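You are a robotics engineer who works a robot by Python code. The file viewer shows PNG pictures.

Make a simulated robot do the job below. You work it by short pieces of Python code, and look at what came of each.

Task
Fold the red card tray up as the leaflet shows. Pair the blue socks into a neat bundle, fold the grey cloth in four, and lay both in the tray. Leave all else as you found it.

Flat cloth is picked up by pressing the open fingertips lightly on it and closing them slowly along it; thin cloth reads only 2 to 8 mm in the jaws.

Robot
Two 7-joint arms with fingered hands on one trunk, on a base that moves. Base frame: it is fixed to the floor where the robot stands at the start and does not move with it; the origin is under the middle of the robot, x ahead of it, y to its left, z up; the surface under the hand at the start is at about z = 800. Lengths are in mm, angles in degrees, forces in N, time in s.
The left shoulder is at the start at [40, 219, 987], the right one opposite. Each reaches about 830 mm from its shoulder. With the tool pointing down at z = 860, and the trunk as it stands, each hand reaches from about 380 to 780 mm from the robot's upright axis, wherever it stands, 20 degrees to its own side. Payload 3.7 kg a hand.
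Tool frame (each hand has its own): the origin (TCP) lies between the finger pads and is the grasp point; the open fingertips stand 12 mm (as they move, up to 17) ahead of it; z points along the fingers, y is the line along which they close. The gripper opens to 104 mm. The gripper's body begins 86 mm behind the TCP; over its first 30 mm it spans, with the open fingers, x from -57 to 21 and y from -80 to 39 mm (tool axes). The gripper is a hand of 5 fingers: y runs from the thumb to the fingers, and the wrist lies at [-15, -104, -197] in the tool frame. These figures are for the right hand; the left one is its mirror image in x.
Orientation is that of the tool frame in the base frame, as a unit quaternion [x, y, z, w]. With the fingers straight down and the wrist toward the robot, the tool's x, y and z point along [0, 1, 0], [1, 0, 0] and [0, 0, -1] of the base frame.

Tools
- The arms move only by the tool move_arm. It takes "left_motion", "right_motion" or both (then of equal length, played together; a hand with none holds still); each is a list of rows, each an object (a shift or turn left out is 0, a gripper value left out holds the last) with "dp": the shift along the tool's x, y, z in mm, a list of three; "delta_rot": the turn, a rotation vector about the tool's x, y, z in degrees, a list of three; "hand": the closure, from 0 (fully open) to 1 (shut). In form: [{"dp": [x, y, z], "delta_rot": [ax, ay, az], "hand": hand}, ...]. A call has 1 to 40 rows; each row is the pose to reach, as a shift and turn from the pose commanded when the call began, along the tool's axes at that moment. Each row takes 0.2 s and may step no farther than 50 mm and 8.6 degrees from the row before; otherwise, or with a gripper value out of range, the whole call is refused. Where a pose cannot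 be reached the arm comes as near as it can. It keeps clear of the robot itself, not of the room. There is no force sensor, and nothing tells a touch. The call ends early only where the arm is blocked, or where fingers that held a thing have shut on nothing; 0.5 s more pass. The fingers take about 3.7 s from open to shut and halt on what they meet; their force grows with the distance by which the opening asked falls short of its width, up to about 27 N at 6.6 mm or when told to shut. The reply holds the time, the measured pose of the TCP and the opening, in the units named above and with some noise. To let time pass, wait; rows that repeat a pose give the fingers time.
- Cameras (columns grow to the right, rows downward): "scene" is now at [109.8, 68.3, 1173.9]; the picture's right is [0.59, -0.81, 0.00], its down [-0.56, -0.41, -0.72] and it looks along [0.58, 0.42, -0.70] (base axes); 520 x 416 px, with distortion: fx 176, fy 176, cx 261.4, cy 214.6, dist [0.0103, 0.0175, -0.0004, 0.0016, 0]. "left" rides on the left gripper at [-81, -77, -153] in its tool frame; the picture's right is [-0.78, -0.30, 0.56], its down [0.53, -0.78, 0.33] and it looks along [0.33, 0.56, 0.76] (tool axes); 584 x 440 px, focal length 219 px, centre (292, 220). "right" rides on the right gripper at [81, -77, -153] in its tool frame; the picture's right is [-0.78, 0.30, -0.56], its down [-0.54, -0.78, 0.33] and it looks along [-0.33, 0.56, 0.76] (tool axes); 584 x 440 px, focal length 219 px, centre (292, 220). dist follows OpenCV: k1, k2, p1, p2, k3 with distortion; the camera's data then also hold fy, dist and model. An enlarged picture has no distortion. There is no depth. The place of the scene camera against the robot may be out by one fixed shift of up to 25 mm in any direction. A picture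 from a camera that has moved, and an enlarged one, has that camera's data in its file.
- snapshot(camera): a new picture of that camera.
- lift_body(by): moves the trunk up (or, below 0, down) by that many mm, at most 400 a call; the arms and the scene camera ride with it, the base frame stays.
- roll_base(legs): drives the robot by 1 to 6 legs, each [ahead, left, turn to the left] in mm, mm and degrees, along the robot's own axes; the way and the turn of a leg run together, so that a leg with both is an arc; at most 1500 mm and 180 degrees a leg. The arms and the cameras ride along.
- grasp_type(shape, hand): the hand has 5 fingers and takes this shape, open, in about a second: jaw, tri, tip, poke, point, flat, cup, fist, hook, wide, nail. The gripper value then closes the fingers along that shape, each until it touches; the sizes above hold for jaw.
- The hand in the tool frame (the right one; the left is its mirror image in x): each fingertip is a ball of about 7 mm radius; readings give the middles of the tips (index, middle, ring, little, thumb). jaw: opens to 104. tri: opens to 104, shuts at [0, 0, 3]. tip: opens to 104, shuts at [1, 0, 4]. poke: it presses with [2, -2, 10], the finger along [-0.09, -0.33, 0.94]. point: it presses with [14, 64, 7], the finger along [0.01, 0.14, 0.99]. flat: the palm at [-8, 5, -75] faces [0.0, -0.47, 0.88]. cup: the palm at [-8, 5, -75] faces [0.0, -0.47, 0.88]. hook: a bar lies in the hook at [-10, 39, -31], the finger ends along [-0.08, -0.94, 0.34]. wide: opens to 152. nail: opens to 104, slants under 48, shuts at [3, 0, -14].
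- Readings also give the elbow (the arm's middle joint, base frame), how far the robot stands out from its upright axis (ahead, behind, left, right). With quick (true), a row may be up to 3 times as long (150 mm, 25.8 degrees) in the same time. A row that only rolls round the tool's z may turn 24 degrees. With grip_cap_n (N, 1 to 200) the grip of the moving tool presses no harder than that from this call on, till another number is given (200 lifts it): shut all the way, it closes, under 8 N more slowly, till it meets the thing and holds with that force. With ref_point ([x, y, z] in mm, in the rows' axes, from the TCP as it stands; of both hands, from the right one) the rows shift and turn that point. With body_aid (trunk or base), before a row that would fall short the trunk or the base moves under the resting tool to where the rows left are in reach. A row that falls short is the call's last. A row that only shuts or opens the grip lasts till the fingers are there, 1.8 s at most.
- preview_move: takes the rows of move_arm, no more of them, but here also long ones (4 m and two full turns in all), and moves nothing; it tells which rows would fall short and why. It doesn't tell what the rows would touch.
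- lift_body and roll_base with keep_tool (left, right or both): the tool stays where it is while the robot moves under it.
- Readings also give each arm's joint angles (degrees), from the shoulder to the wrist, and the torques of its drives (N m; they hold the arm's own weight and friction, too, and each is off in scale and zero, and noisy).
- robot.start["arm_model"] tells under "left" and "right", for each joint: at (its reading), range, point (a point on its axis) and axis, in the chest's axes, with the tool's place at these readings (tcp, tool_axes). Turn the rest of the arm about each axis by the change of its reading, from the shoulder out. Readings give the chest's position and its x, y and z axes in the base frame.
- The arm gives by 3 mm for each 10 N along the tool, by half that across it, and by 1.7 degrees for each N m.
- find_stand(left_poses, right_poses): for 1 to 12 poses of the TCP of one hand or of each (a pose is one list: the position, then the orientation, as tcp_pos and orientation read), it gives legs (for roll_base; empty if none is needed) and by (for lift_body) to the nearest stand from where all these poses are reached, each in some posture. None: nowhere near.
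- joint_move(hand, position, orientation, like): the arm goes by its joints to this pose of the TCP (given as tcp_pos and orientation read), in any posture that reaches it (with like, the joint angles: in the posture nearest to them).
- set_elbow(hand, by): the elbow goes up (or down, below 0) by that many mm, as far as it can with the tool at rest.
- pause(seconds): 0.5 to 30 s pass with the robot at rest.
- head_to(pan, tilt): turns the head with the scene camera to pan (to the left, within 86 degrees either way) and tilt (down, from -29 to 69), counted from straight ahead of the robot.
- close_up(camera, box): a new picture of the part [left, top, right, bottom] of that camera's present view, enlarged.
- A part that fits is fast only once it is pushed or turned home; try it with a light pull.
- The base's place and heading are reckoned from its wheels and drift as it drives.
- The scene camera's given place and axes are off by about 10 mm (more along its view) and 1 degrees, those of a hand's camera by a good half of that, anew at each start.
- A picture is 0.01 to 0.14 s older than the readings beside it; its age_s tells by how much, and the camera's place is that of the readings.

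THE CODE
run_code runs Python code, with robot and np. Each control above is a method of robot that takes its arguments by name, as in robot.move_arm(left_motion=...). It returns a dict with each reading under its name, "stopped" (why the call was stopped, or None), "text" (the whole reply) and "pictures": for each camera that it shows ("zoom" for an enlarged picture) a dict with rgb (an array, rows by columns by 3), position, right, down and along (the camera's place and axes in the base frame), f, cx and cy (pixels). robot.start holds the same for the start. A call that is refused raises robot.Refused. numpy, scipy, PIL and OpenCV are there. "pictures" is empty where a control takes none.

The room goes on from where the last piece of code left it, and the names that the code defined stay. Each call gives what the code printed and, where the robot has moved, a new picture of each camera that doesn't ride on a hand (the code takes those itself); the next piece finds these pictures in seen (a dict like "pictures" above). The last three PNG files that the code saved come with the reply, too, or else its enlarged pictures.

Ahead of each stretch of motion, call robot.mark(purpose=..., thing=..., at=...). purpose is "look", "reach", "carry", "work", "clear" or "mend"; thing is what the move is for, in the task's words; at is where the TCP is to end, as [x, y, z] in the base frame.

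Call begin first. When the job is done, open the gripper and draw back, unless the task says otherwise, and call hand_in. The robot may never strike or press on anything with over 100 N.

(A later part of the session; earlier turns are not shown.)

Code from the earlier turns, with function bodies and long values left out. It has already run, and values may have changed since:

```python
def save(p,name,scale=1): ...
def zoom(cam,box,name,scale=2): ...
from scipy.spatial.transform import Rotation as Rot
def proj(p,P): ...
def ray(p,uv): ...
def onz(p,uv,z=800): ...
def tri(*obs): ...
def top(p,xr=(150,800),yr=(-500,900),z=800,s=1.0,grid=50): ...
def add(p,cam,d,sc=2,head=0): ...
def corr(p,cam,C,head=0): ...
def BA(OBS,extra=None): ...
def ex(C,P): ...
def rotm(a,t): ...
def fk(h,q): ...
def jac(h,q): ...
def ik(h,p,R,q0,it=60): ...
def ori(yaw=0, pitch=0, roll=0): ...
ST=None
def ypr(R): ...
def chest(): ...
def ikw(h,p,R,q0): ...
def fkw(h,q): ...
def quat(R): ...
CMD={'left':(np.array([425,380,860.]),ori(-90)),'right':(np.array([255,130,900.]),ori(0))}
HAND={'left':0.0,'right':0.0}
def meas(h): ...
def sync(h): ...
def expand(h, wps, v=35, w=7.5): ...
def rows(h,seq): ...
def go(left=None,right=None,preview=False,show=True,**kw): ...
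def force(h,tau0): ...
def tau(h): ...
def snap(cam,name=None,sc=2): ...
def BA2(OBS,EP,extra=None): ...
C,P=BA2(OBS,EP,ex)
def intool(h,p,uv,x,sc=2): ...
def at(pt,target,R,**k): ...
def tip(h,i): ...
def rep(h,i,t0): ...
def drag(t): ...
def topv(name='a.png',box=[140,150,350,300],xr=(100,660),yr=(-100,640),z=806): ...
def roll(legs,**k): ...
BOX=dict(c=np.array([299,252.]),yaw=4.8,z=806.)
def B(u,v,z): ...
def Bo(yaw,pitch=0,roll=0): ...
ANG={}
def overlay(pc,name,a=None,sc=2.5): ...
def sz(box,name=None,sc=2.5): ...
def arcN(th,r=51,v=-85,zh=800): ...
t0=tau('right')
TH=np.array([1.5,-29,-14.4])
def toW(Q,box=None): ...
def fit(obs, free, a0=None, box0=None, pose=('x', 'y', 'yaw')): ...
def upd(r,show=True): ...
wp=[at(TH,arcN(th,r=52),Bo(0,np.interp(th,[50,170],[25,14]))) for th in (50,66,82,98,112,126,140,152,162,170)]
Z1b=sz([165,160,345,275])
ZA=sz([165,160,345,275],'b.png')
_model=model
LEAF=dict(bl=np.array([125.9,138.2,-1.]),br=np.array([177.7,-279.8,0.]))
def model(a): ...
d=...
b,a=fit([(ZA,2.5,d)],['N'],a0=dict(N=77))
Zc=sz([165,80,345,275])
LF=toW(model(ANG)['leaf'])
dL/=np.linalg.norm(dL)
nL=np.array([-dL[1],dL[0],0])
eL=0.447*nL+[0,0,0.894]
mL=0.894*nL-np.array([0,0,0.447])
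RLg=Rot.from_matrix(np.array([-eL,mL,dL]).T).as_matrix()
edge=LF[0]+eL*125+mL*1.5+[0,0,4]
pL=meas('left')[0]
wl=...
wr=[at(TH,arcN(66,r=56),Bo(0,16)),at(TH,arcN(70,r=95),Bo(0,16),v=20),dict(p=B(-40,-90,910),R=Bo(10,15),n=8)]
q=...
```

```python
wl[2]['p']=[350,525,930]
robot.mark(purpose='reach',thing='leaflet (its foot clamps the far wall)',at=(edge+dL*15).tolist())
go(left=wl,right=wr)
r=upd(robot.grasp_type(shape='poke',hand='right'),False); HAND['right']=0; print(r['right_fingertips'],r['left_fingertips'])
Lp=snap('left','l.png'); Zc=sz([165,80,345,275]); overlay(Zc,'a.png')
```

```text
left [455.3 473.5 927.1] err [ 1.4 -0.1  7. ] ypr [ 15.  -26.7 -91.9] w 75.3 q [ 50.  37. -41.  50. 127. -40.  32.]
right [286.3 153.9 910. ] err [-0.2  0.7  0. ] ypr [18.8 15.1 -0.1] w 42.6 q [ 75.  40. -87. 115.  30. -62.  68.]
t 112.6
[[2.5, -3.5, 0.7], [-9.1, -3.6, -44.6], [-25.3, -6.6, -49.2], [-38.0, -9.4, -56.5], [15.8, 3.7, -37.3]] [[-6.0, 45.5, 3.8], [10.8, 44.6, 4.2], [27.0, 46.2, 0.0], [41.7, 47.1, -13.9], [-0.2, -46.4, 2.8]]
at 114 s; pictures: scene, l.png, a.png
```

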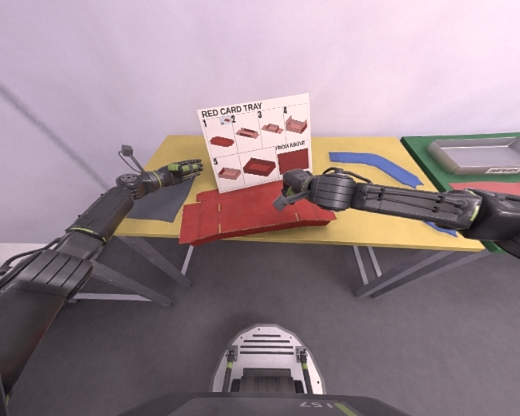

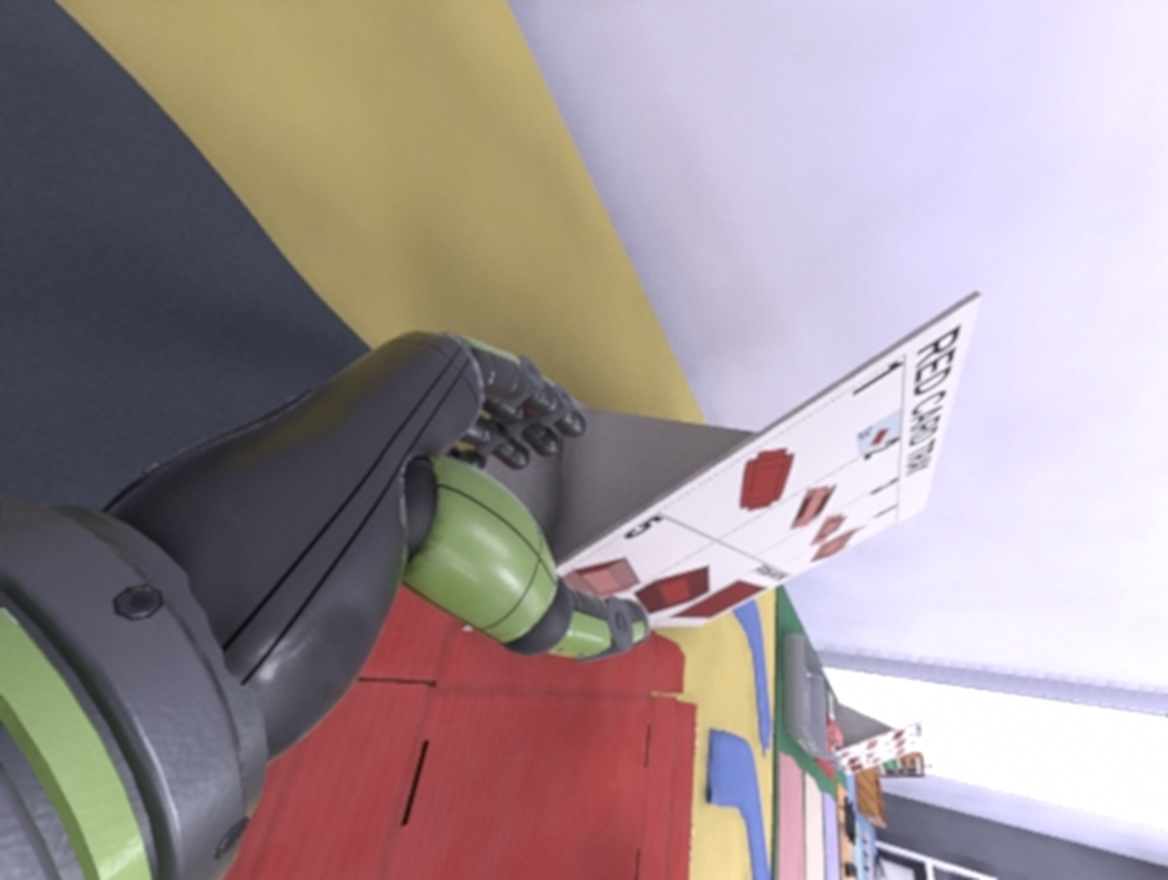

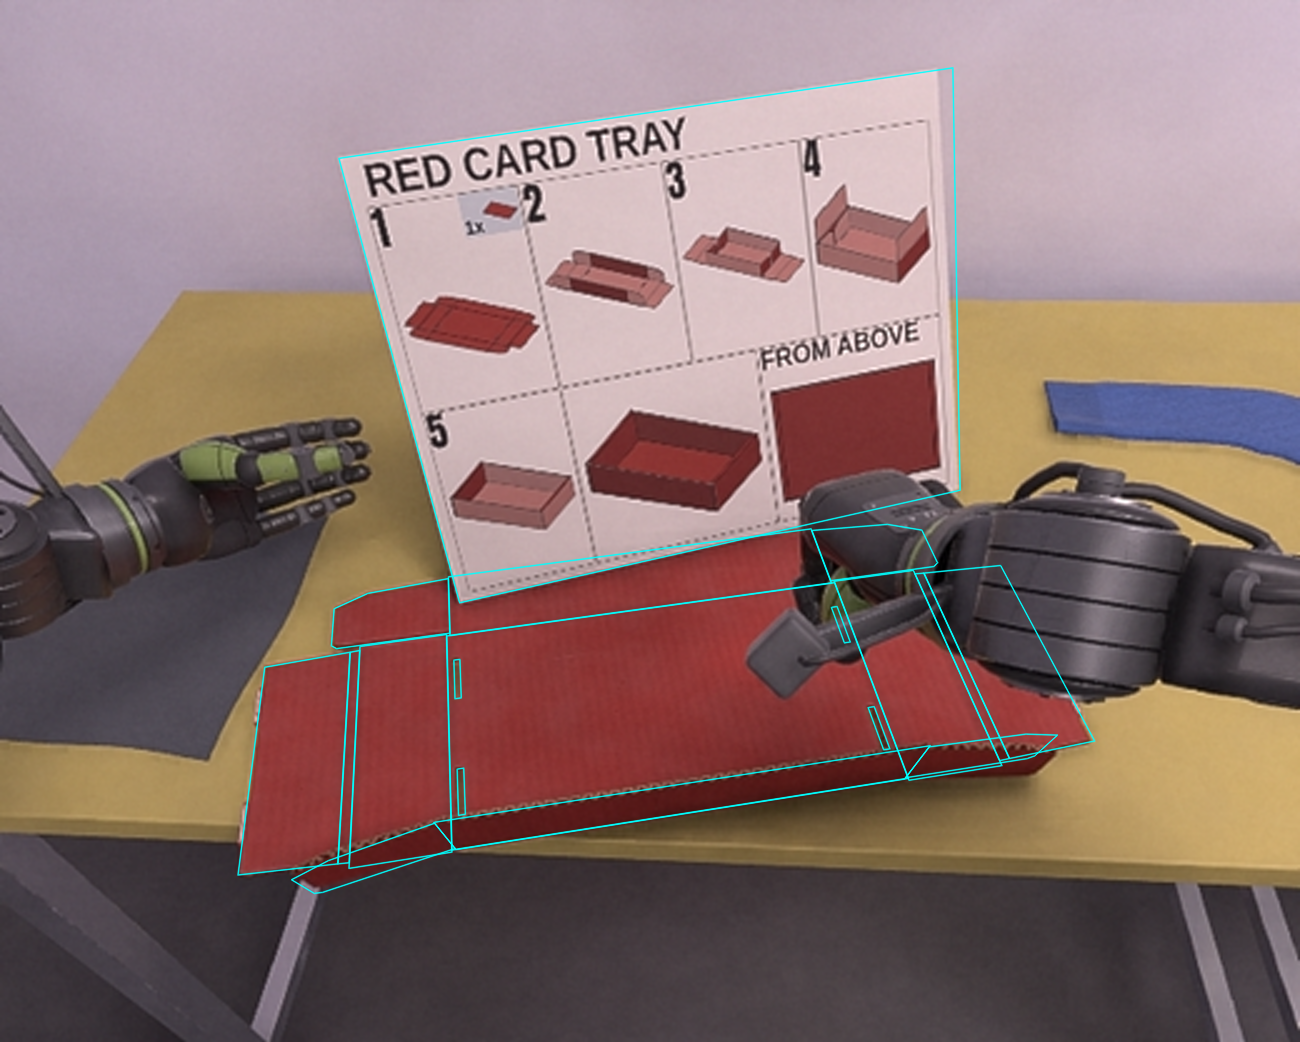

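```python
sync('left'); sync('right')
PK=np.array([2.5,-3.5,0.7]); Rp_=Bo(15,15)
robot.mark(purpose='reach',thing='far long wall of the red card tray (hold it down)',at=B(117,70,805).tolist())
go(right=[at(PK,B(100,55,865),Rp_,v=40),at(PK,B(117,70,816),Rp_,v=15)],left=[dict(p=edge+dL*14+[0,0,0],R=RLg,g=0.6,n=6)])
t0=tau('right'); tl=tau('left')
for z in (811,806,801,796,791,786):
    go(right=[at(PK,B(117,70,z),Rp_)],show=False); print(z,end=' '); e,F=rep('right',0,t0)
    if F[2]>20: break
Lp=snap('left','l.png'); Zc=sz([165,110,345,275],'a.png')
```

```text
left [474.  406.8 920.2] err [ 0.9 -0.5  0.1] ypr [ 16.2 -26.6 -90. ] w 60.0 q [ 53.  32. -49.  52. 123. -31.  37.]
right [418.6 335.6 817.3] err [-1.6  0.5 -0.3] ypr [24.5 14.8 -0. ] w 0.0 q [ 70.  -3. -89.  50.  35. -37.  52.]
t 117.6
811 e [-1.5  0.3 -0.3] F [-4.2 -3.2  3.8] tip [416.4 337.6 810. ] [  2.9  -1.7   1.9   6.6  -3.  -40.8] ypr [24.4 14.6 -0. ]
806 e [-1.2  0.6  3.2] F [-3.1 -3.4  8.6] tip [416.8 337.9 808.5] [  2.9  -1.7   1.9   6.6  -3.  -40.8] ypr [24.4 15.1 -0. ]
801 e [-1.1  0.3  7.4] F [-4.6 -5.  14.3] tip [415.3 337.4 807.8] [  3.4  -3.1   1.4   5.7  -4.2 -40.8] ypr [24.4 15.2  0.1]
796 e [-1.   0.4 12. ] F [-3.7 -5.6 20.4] tip [415.4 337.5 807.4] [  3.4  -3.1   1.4   5.7  -4.2 -40.8] ypr [24.5 15.5  0.1]
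at 120 s; pictures: scene, l.png, a.png
```

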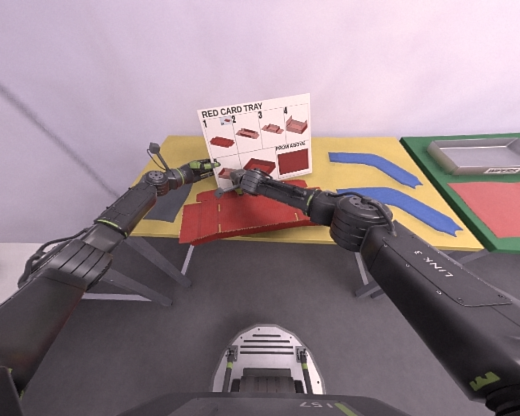

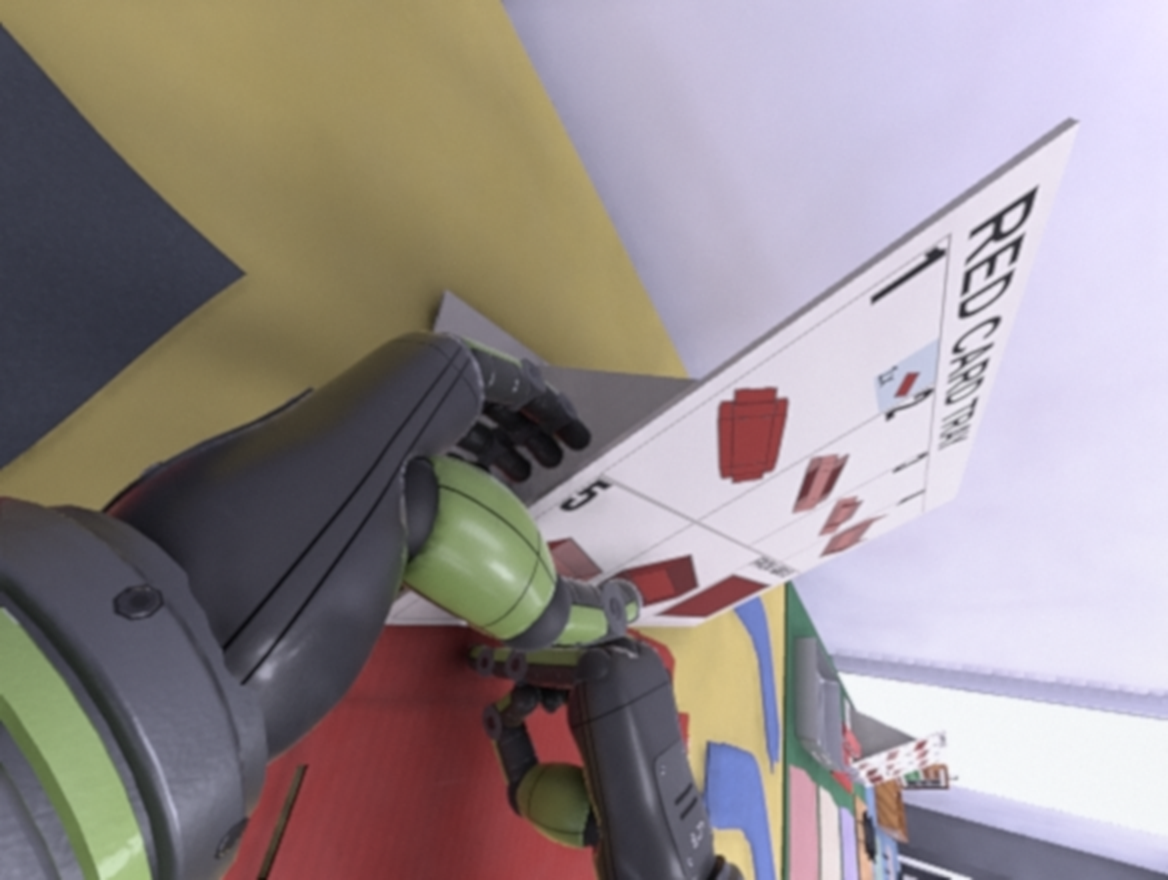

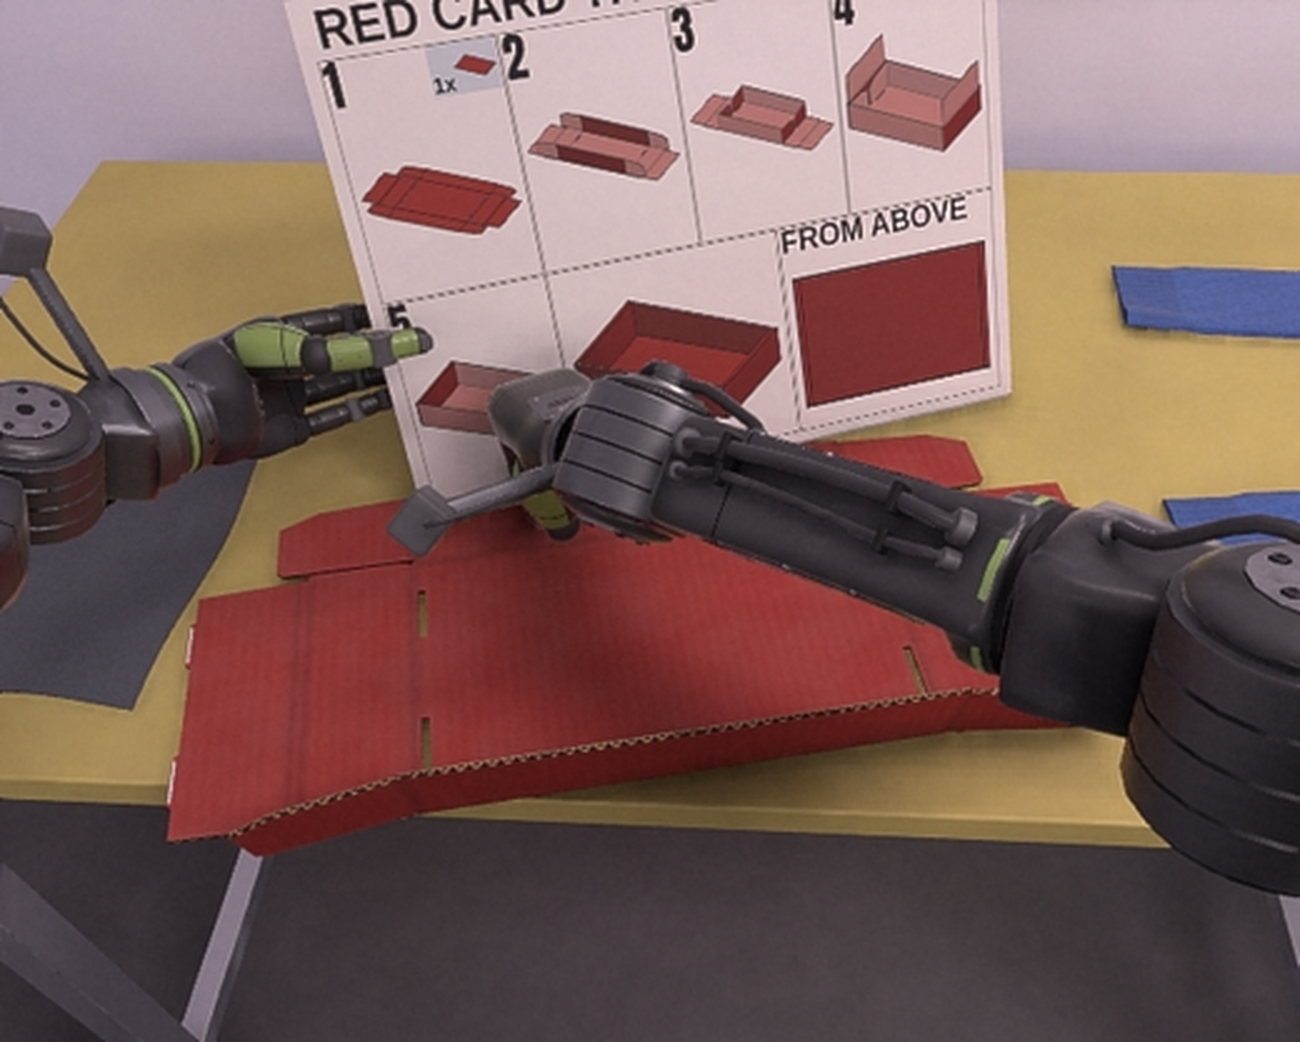

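```python
go(left=[dict(p=edge+dL*25,g=0.8,n=3),dict(g=1.0,n=2),dict(n=5)],right=[at(PK,B(117,70,791),Rp_)],show=False)
print('w',ST['left_width']); rep('left',4,tl); rep('right',0,t0)
A1=robot.close_up(camera='scene',box=[195,150,275,215])['pictures']['zoom']; save(A1,'a.png',2)
robot.mark(purpose='mend',thing='leaflet (lift its foot off the far wall)',at=(edge+dL*25+[0,0,15]).tolist())
pg=CMD['left'][0].copy(); tl=tau('left'); t1=tau('right')
for dz in (4,8,12):
    go(left=[dict(p=pg+[0,0,dz])],show=False); print(dz,'L',end=' '); e,F=rep('left',4,tl); print('  R',end=' '); rep('right',0,t1)
    if F[2]<-25: break
A2=robot.close_up(camera='scene',box=[195,150,275,215])['pictures']['zoom']; save(A2,'b.png',2); Rp=snap('right','r.png')
```

```text
w 6.6
e [-1.1  0.2  0.4] F [ 0.6  4.  -3.9] tip [473.2 397.6 923.7] [-10.4   8.9   3.8  -2.1  -2.9  -1.2] ypr [ 16.5 -26.4 -89.8]
e [-0.4  0.8 17.2] F [-6.4 -7.6 28.9] tip [416.  337.9 807.6] [  3.4  -3.1   1.4   5.7  -4.2 -40.8] ypr [24.4 15.7  0.3]
4 L e [-1.8  0.5 -1.9] F [ 1.2 -0.5 -3.3] tip [473.1 397.8 923.6] [-7.   8.8  3.3 -0.8 -1.6 -0.9] ypr [ 16.6 -26.6 -89.7]
  R e [-0.6  0.7 17.3] F [-2.3 -1.   1. ] tip [415.8 337.8 807.7] [  3.4  -3.1   1.4   5.7  -4.2 -40.8] ypr [24.4 15.7  0.3]
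8 L e [-1.2  0.5 -5.1] F [ 1.1 -0.5 -6.9] tip [473.7 397.8 924.4] [-7.8 11.3  3.8 -0.8 -1.6 -0.9] ypr [ 16.5 -26.7 -89.5]
  R e [-0.4  0.9 17.3] F [-3.6 -1.4  1.6] tip [417.7 338.1 807. ] [  2.8  -1.8   2.5   5.7  -4.2 -40.8] ypr [24.4 15.6  0.4]
12 L e [-1.8  0.8 -6.2] F [ 2.3 -1.1 -8.9] tip [472.4 397.6 927.2] [-7.4  9.4  4.  -0.3 -2.2 -0.7] ypr [ 16.5 -26.7 -89.5]
  R e [-0.3  1.4 17.7] F [-3.5 -1.   2.8] tip [418.2 337.6 807.5] [  1.7  -1.8   2.4   5.7  -4.2 -40.8] ypr [24.5 15.7  0.4]
at 126 s; pictures: scene, a.png, b.png, r.png
```

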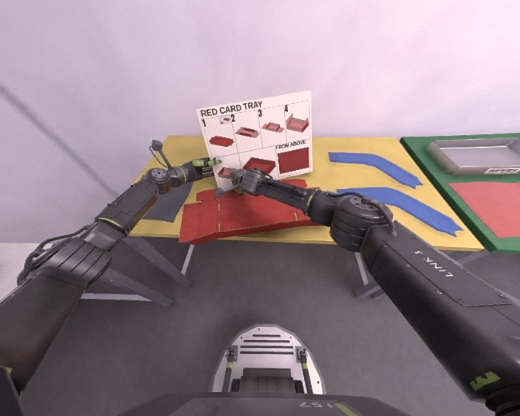

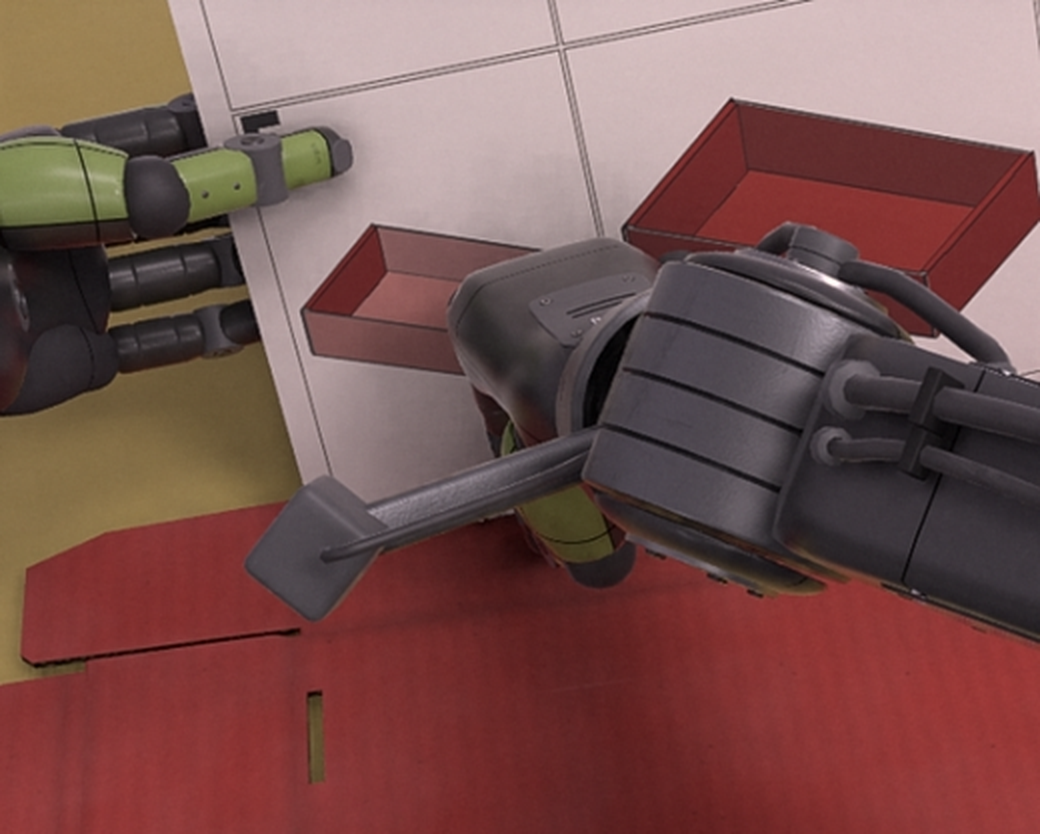

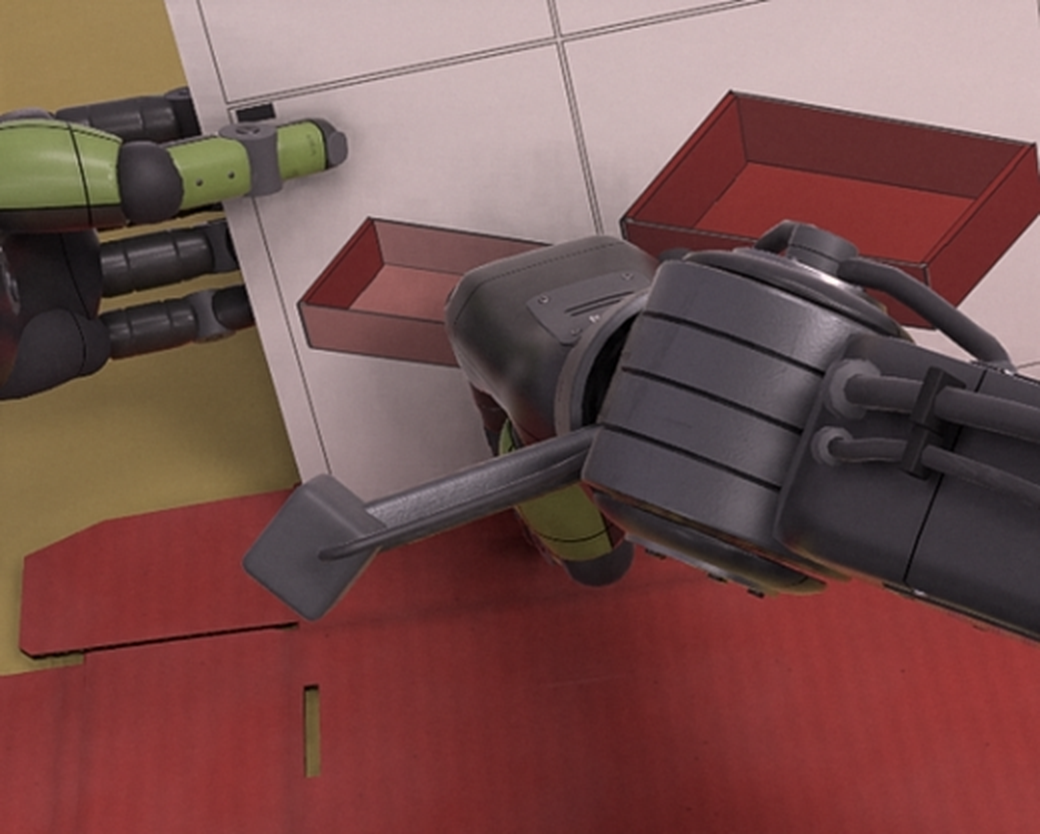

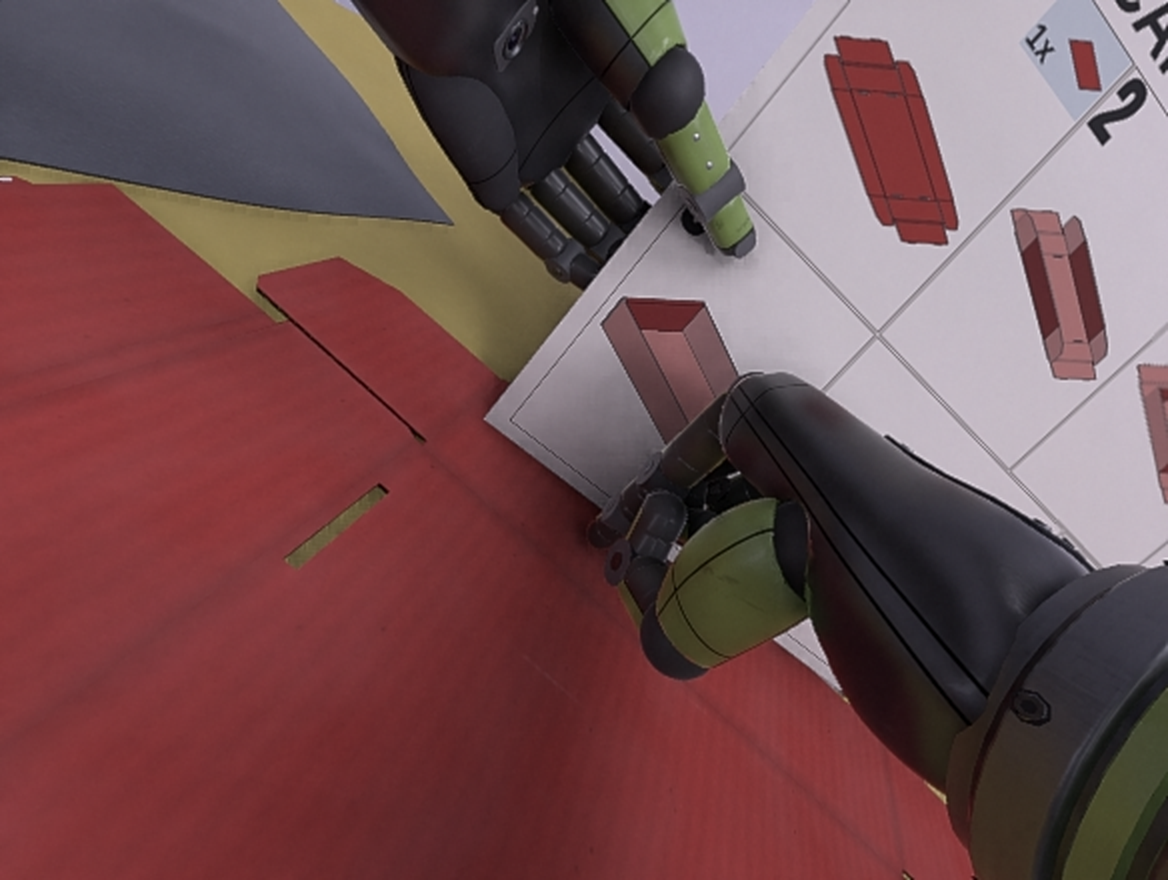

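```python
go(left=[dict(p=pg+[0,0,1],n=4)],right=[at(PK,B(117,70,812),Rp_,v=7),at(PK,B(129,82,812),Rp_,n=2)],show=False)
t0=tau('right'); tl=tau('left'); rep('right',0,t0)
for z in (800,785,773):
    go(right=[at(PK,B(129,82,z),Rp_,v=6)],show=False); print(z,end=' '); e,F=rep('right',0,t0)
    if F[2]>40: break
A1=robot.close_up(camera='right',box=[200,150,320,270])['pictures']['zoom']; save(A1,'a.png',2)
tl=tau('left'); t1=tau('right'); dirn=0.5*nL+np.array([0,0,0.866])
for s in (10,18,26,34,42):
    go(left=[dict(p=pg+dirn*s,v=4)],show=False); print(s,'L',end=' '); e,F=rep('left',4,tl); print('  R',end=' '); e2,F2=rep('right',0,t1)
    if np.linalg.norm(F)>32 or meas('left')[0][2]-pg[2]>12: break
A2=robot.close_up(camera='right',box=[200,150,320,270])['pictures']['zoom']; save(A2,'b.png',2); Zc=sz([165,110,345,275],'c.png')
```

```text
e [-2.2 -1.2  0.1] F [0. 0. 0.] tip [432.6 352.2 810.7] [  2.3   5.2   4.5   5.9  -3.9 -41.2] ypr [24.  14.7 -0.1]
800 e [-0.8  1.6  8.3] F [-1.3 -0.3 10.9] tip [432.4 354.4 807.4] [  2.4   3.6   3.7   5.9  -3.9 -41.2] ypr [24.  16.3  0. ]
785 e [ 1.5  3.6 22.5] F [ 1.8  0.7 27.6] tip [431.5 354.2 805.9] [  1.7  -0.4   3.3   5.9  -3.9 -41.2] ypr [23.9 19.1  0. ]
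STOPPED stopped in row 2 (right hand): the arm was blocked; the commanded pose is now the measured one
time_s: 130.7
left_tcp_pos: [484.4, 408.0, 925.5]
left_orientation: [0.281, 0.647, -0.531, 0.469]
left_width: 6.9
left_shape: wide
left_fingertips: [[-1.0, 10.1, 4.4], [10.8, 10.2, 2.6], [27.1, 9.6, 0.0], [42.3, 9.4, -13.3], [-1.7, -2.3, -1.1]]
left_joint angles: [53.2, 30.9, -47.4, 50.2, 122.2, -29.6, 36.6]
left_joint torques: [16.74, -0.05, 3.77, 5.94, 0.59, -1.48, -0.12]
left_elbow: [35.1, 594.1, 995.0]
right_tcp_pos: [440.9, 354.6, 809.4]
right_orientation: [0.54, 0.824, 0.146, 0.089]
right_width: 0.0
right_shape: poke
right_fingertips: [[3.4, -9.7, -0.5], [-10.5, -1.0, -43.9], [-24.8, -7.
773 e [10.8  5.8 34.8] F [5.2 2.1 3.7] tip [431.  354.  806.6] [  3.4  -9.7  -0.5   6.   -3.6 -40.9] ypr [23.4 19.7  0.7]
10 L e [5.1 7.9 1.9] F [-5.  -2.9 -3.3] tip [482.7 406.  931.9] [-1.  10.1  4.4  0.2 -3.5 -1. ] ypr [ 17.7 -25.5 -90. ]
  R e [ 9.2  6.4 33.9] F [ 8.5  6.3 -5.1] tip [440.9 357.8 806.6] [  1.7   1.8   2.6   5.8  -3.  -42. ] ypr [23.7 19.   0.7]
18 L e [4.7 7.9 3. ] F [-5.3 -3.2 -2. ] tip [486.9 405.8 940.1] [-3.4  8.5  4.   0.  -3.2  0.4] ypr [ 17.7 -25.6 -89.8]
  R e [ 8.8  6.3 33.8] F [ 6.5  5.  -3.7] tip [440.5 357.7 806.5] [  1.7   1.8   2.6   5.8  -3.  -42. ] ypr [23.6 18.8  0.7]
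at 133 s; pictures: scene, a.png, b.png, c.png
```

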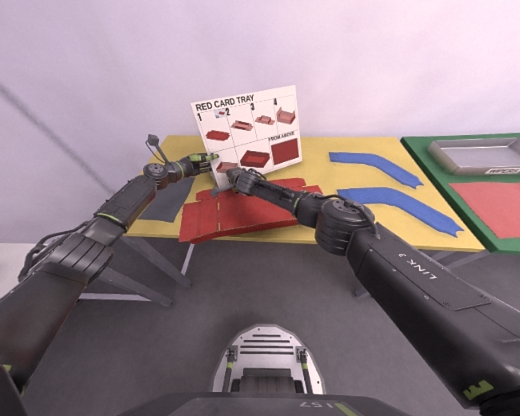

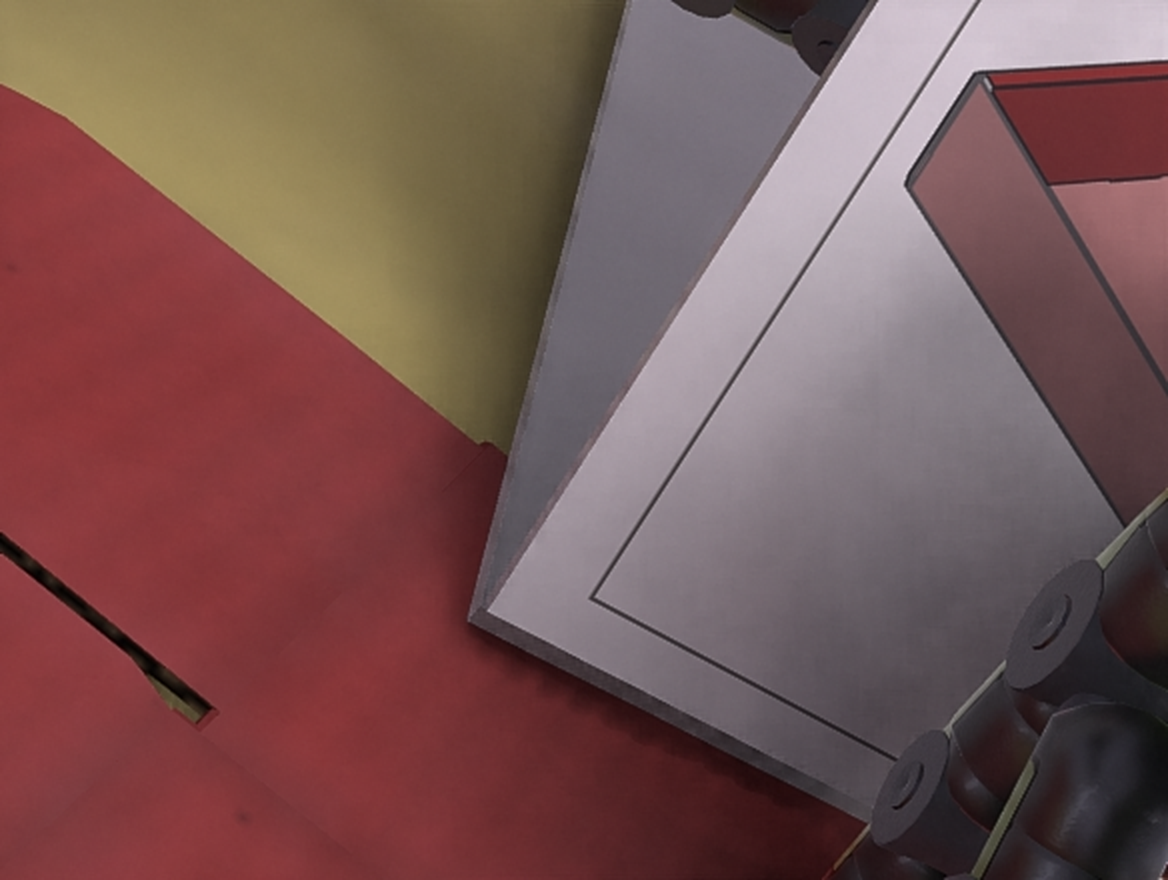

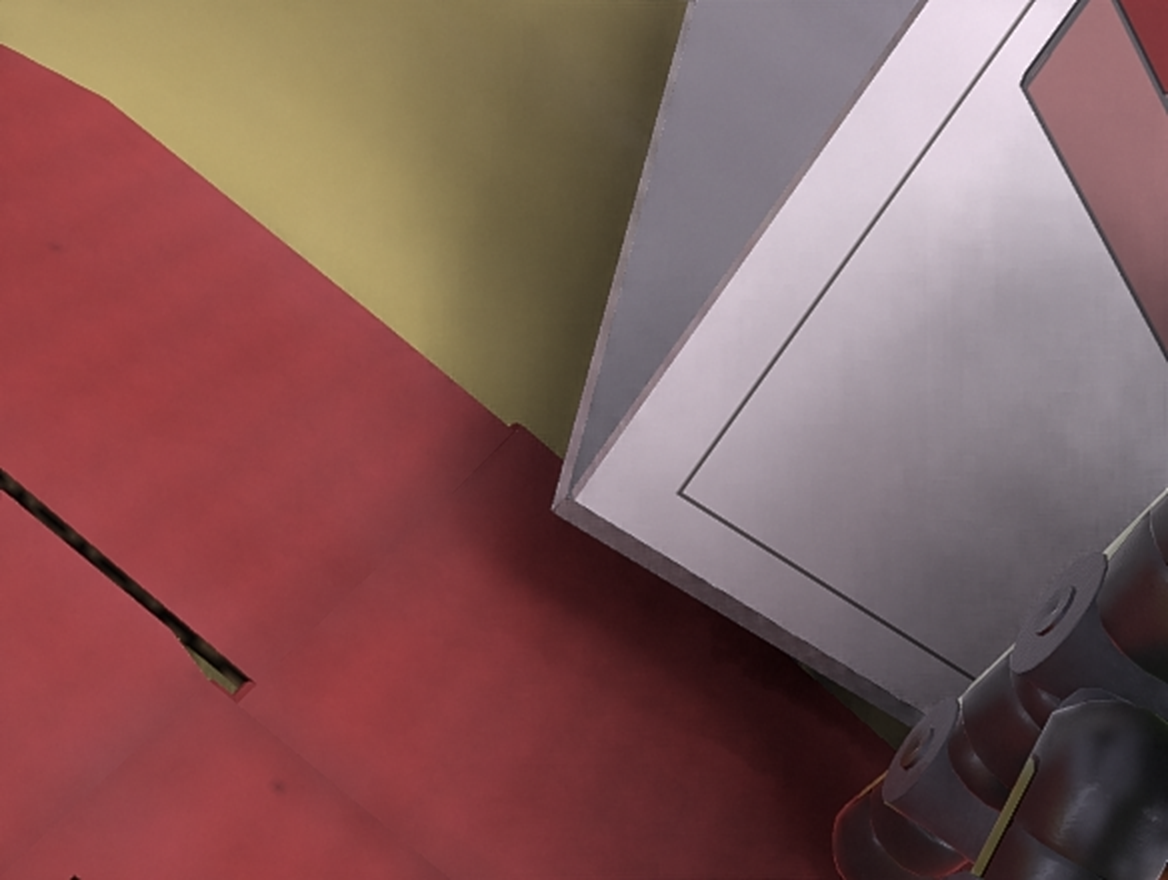

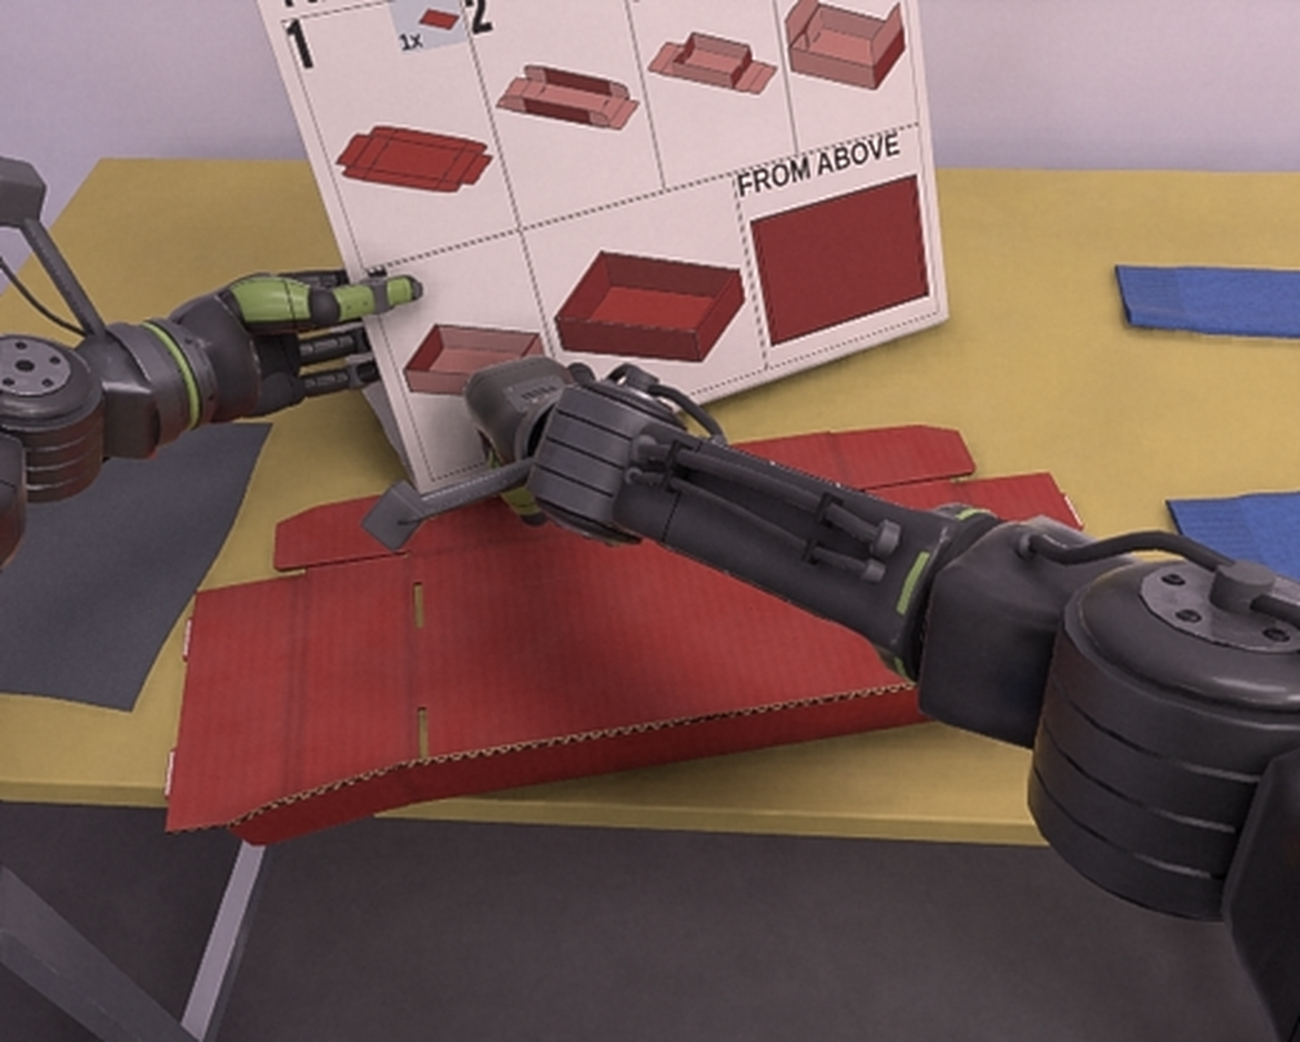

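```python
sync('left'); sync('right')
_go=go
def go(*a,**k):
    r=_go(*a,**k)
    if r.get('stopped') and not k.get('preview'): sync('left'); sync('right')
    return r
robot.mark(purpose='clear',thing='far long wall of the red card tray',at=B(0,-90,920).tolist())
p=CMD['right'][0]
go(right=[dict(p=p+[-18,-8,35],v=20),dict(p=B(-10,-100,925),R=Bo(0,0),v=45)])
Zc=sz([165,70,345,275],'c.png'); Rp=snap('right','r.png')
```

```text
left [489.8 407.  938.3] err [ 0.3 -0.1 -0.4] ypr [ 17.1 -25.9 -90.1] w 3.9 q [ 56.  31. -48.  49. 121. -32.  39.]
right [316.8 147.2 923.8] err [-0.9 -0.9 -1.2] ypr [ 9.4 -0.6 -0. ] w 0.0 q [ 81.  32. -83.  98.  52. -74.  60.]
t 135.2
at 135 s; pictures: scene, c.png, r.png
```

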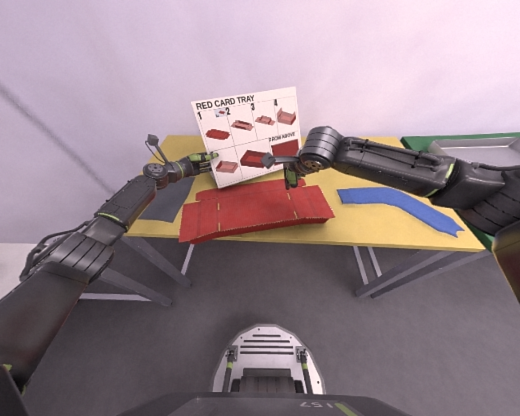

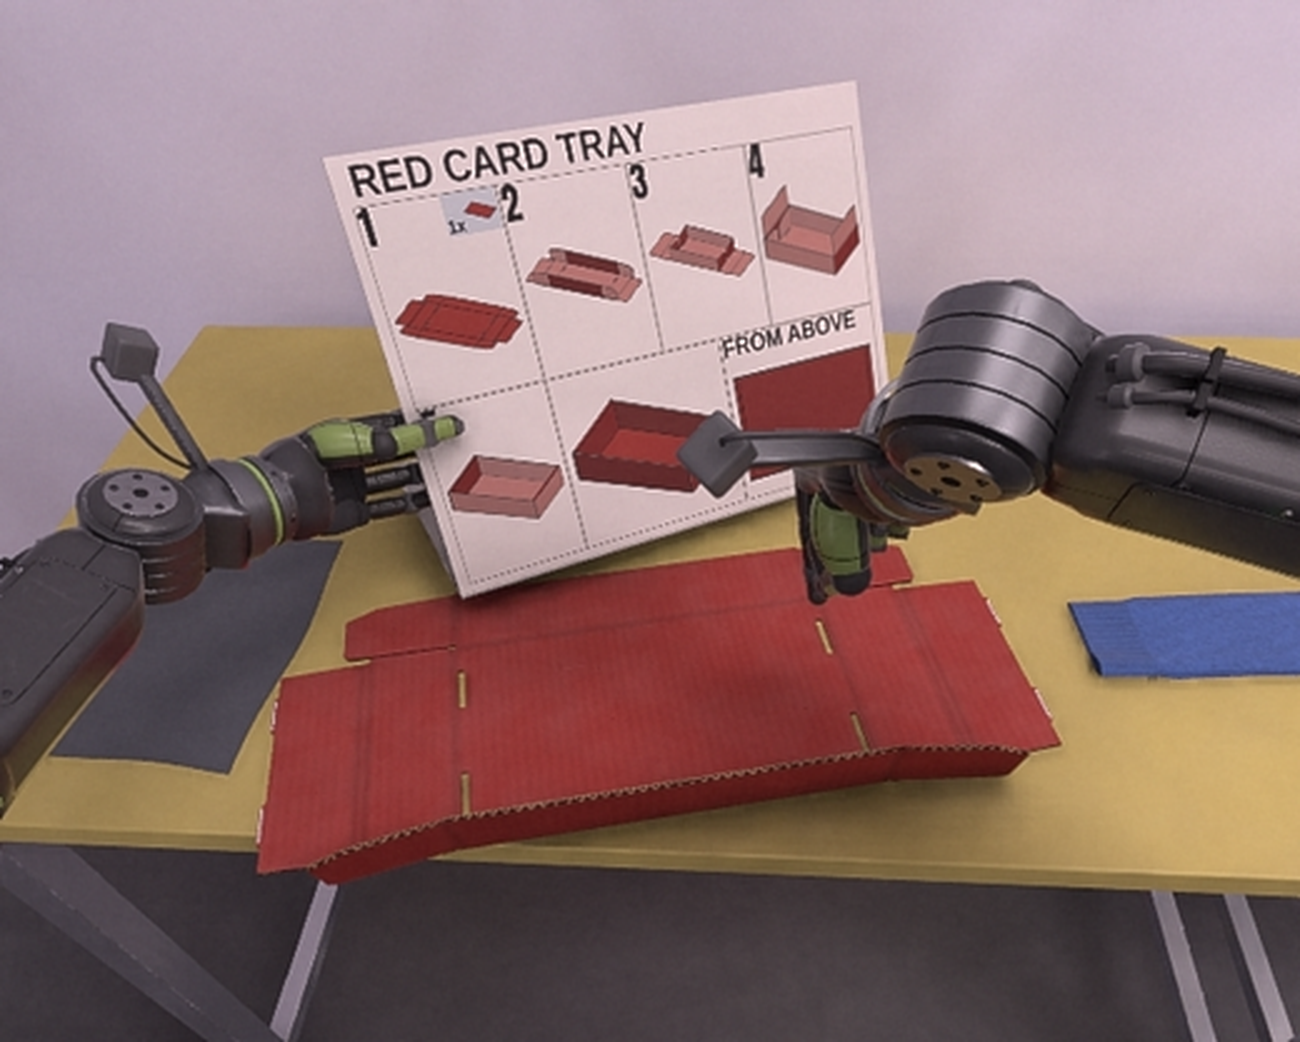

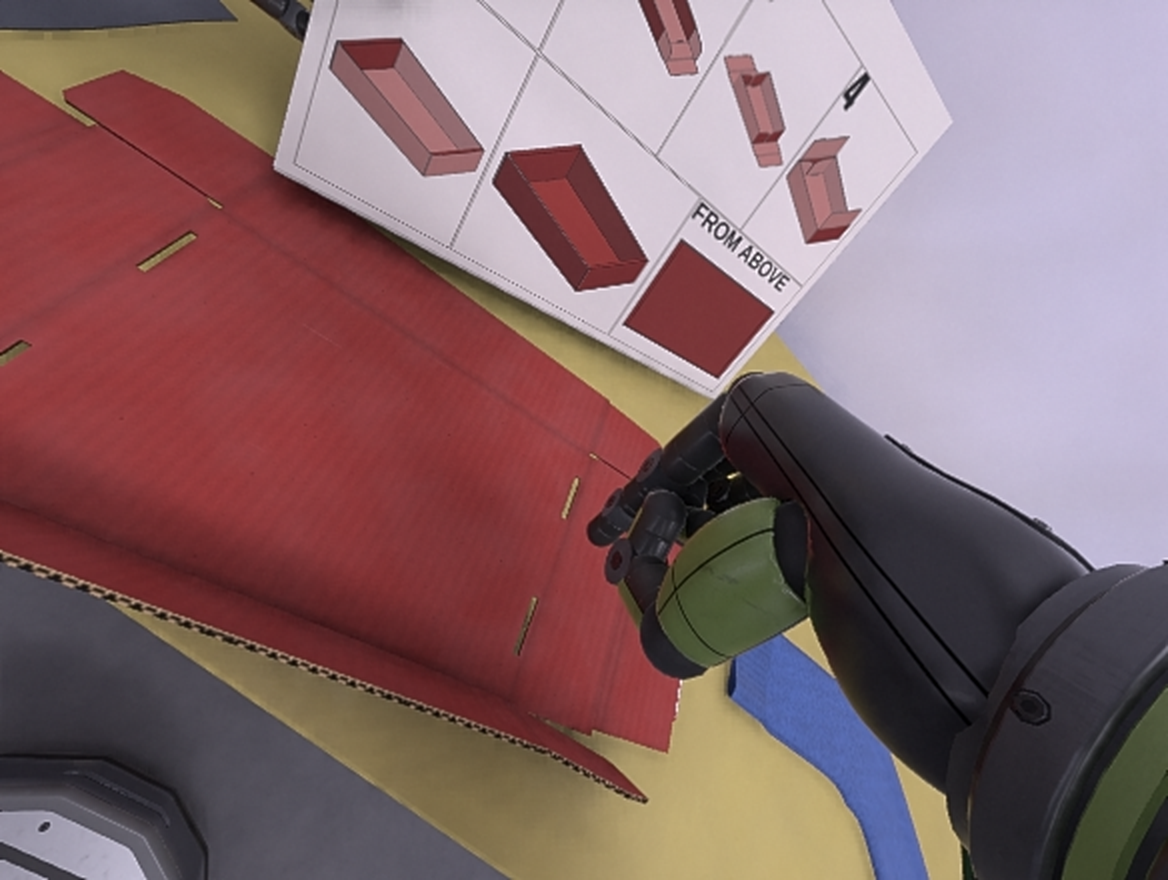

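```python
Rc=corr(Rp,'right',C)
def s25(uv): return (np.array(uv)+0.5)/2.5-0.5
def s2(uv): return (np.array(uv)+0.5)/2-0.5
print('BL',tri((Zc,s25((463,596))),(Rc,s2((274,165)))),'BR',onz(Rc,s2((716,394)),808),'TR',tri((Zc,s25((856,81))),(Rc,s2((952,121)))))
d={('slotLn',0):(469,774),('slotLf',1):(466,672),('slotLf',0):(466,706),('slotRf',1):(816,621),('slotRf',0):(827,652),('iL',2):(281,680),('iL',3):(258,872),('iR',2):(974,581),('iR',3):(1060,745),('eFL',3):(346,624),('N',2):(444,819),('N',3):(905,749),('eNL',3):(308,869),('eNR',3):(1030,753)}
b,a=fit([(Zc,2.5,d)],['N','eNL','eNR'],a0=dict(N=77)); BOX.update(b); ANG.update(a); ANG['leaf']=0
```

```text
BL (array([416.5, 403.4, 834.3]), [0.9, 0.9]) BR [616.4  33.6 808. ] TR (array([ 751.7,   86.6, 1065.2]), [1.4, 1.4])
rms px 2.14 {'c': [320.3, 252.2], 'yaw': 9.4, 'z': 806.0} {'N': 75.5, 'eNL': -7.2, 'eNR': -7.3}
at 135 s; pictures: none, as the robot has not moved
```

```python
robot.mark(purpose='carry',thing='leaflet (back to its place)',at=[628,442,922])
RLt=rotm([0,0,1],np.radians(-9))@RLg
p=CMD['left'][0]
go(left=[dict(p=[p[0]+3,438,932],R=RLt,v=10)],show=False)
roll([[135,0,0]])
go(left=[dict(p=[628,442,923],v=4)])
Zc=sz([150,70,345,275],'c.png'); Rp=snap('right','r.png')
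```

```text
[-105.8  224.5   -0.4] None
left [626.  428.7 933. ] [-2.3 -5.3  1. ]
right [448.  145.7 923.5] [-3.5  0.4 -1.5]
left [624.8 430.2 930.9] err [ -3.2 -11.8   7.9] ypr [  8.7 -26.2 -90.3] w 4.2 q [ 68.  20. -45.  10. 131. -57.  14.]
right [448.  145.5 923.7] err [-3.5  0.2 -1.3] ypr [ 9.3 -0.6 -0. ] w 0.0 q [ 81.  32. -83.  98.  52. -74.  60.]
t 139.8
at 140 s; pictures: scene, c.png, r.png
```

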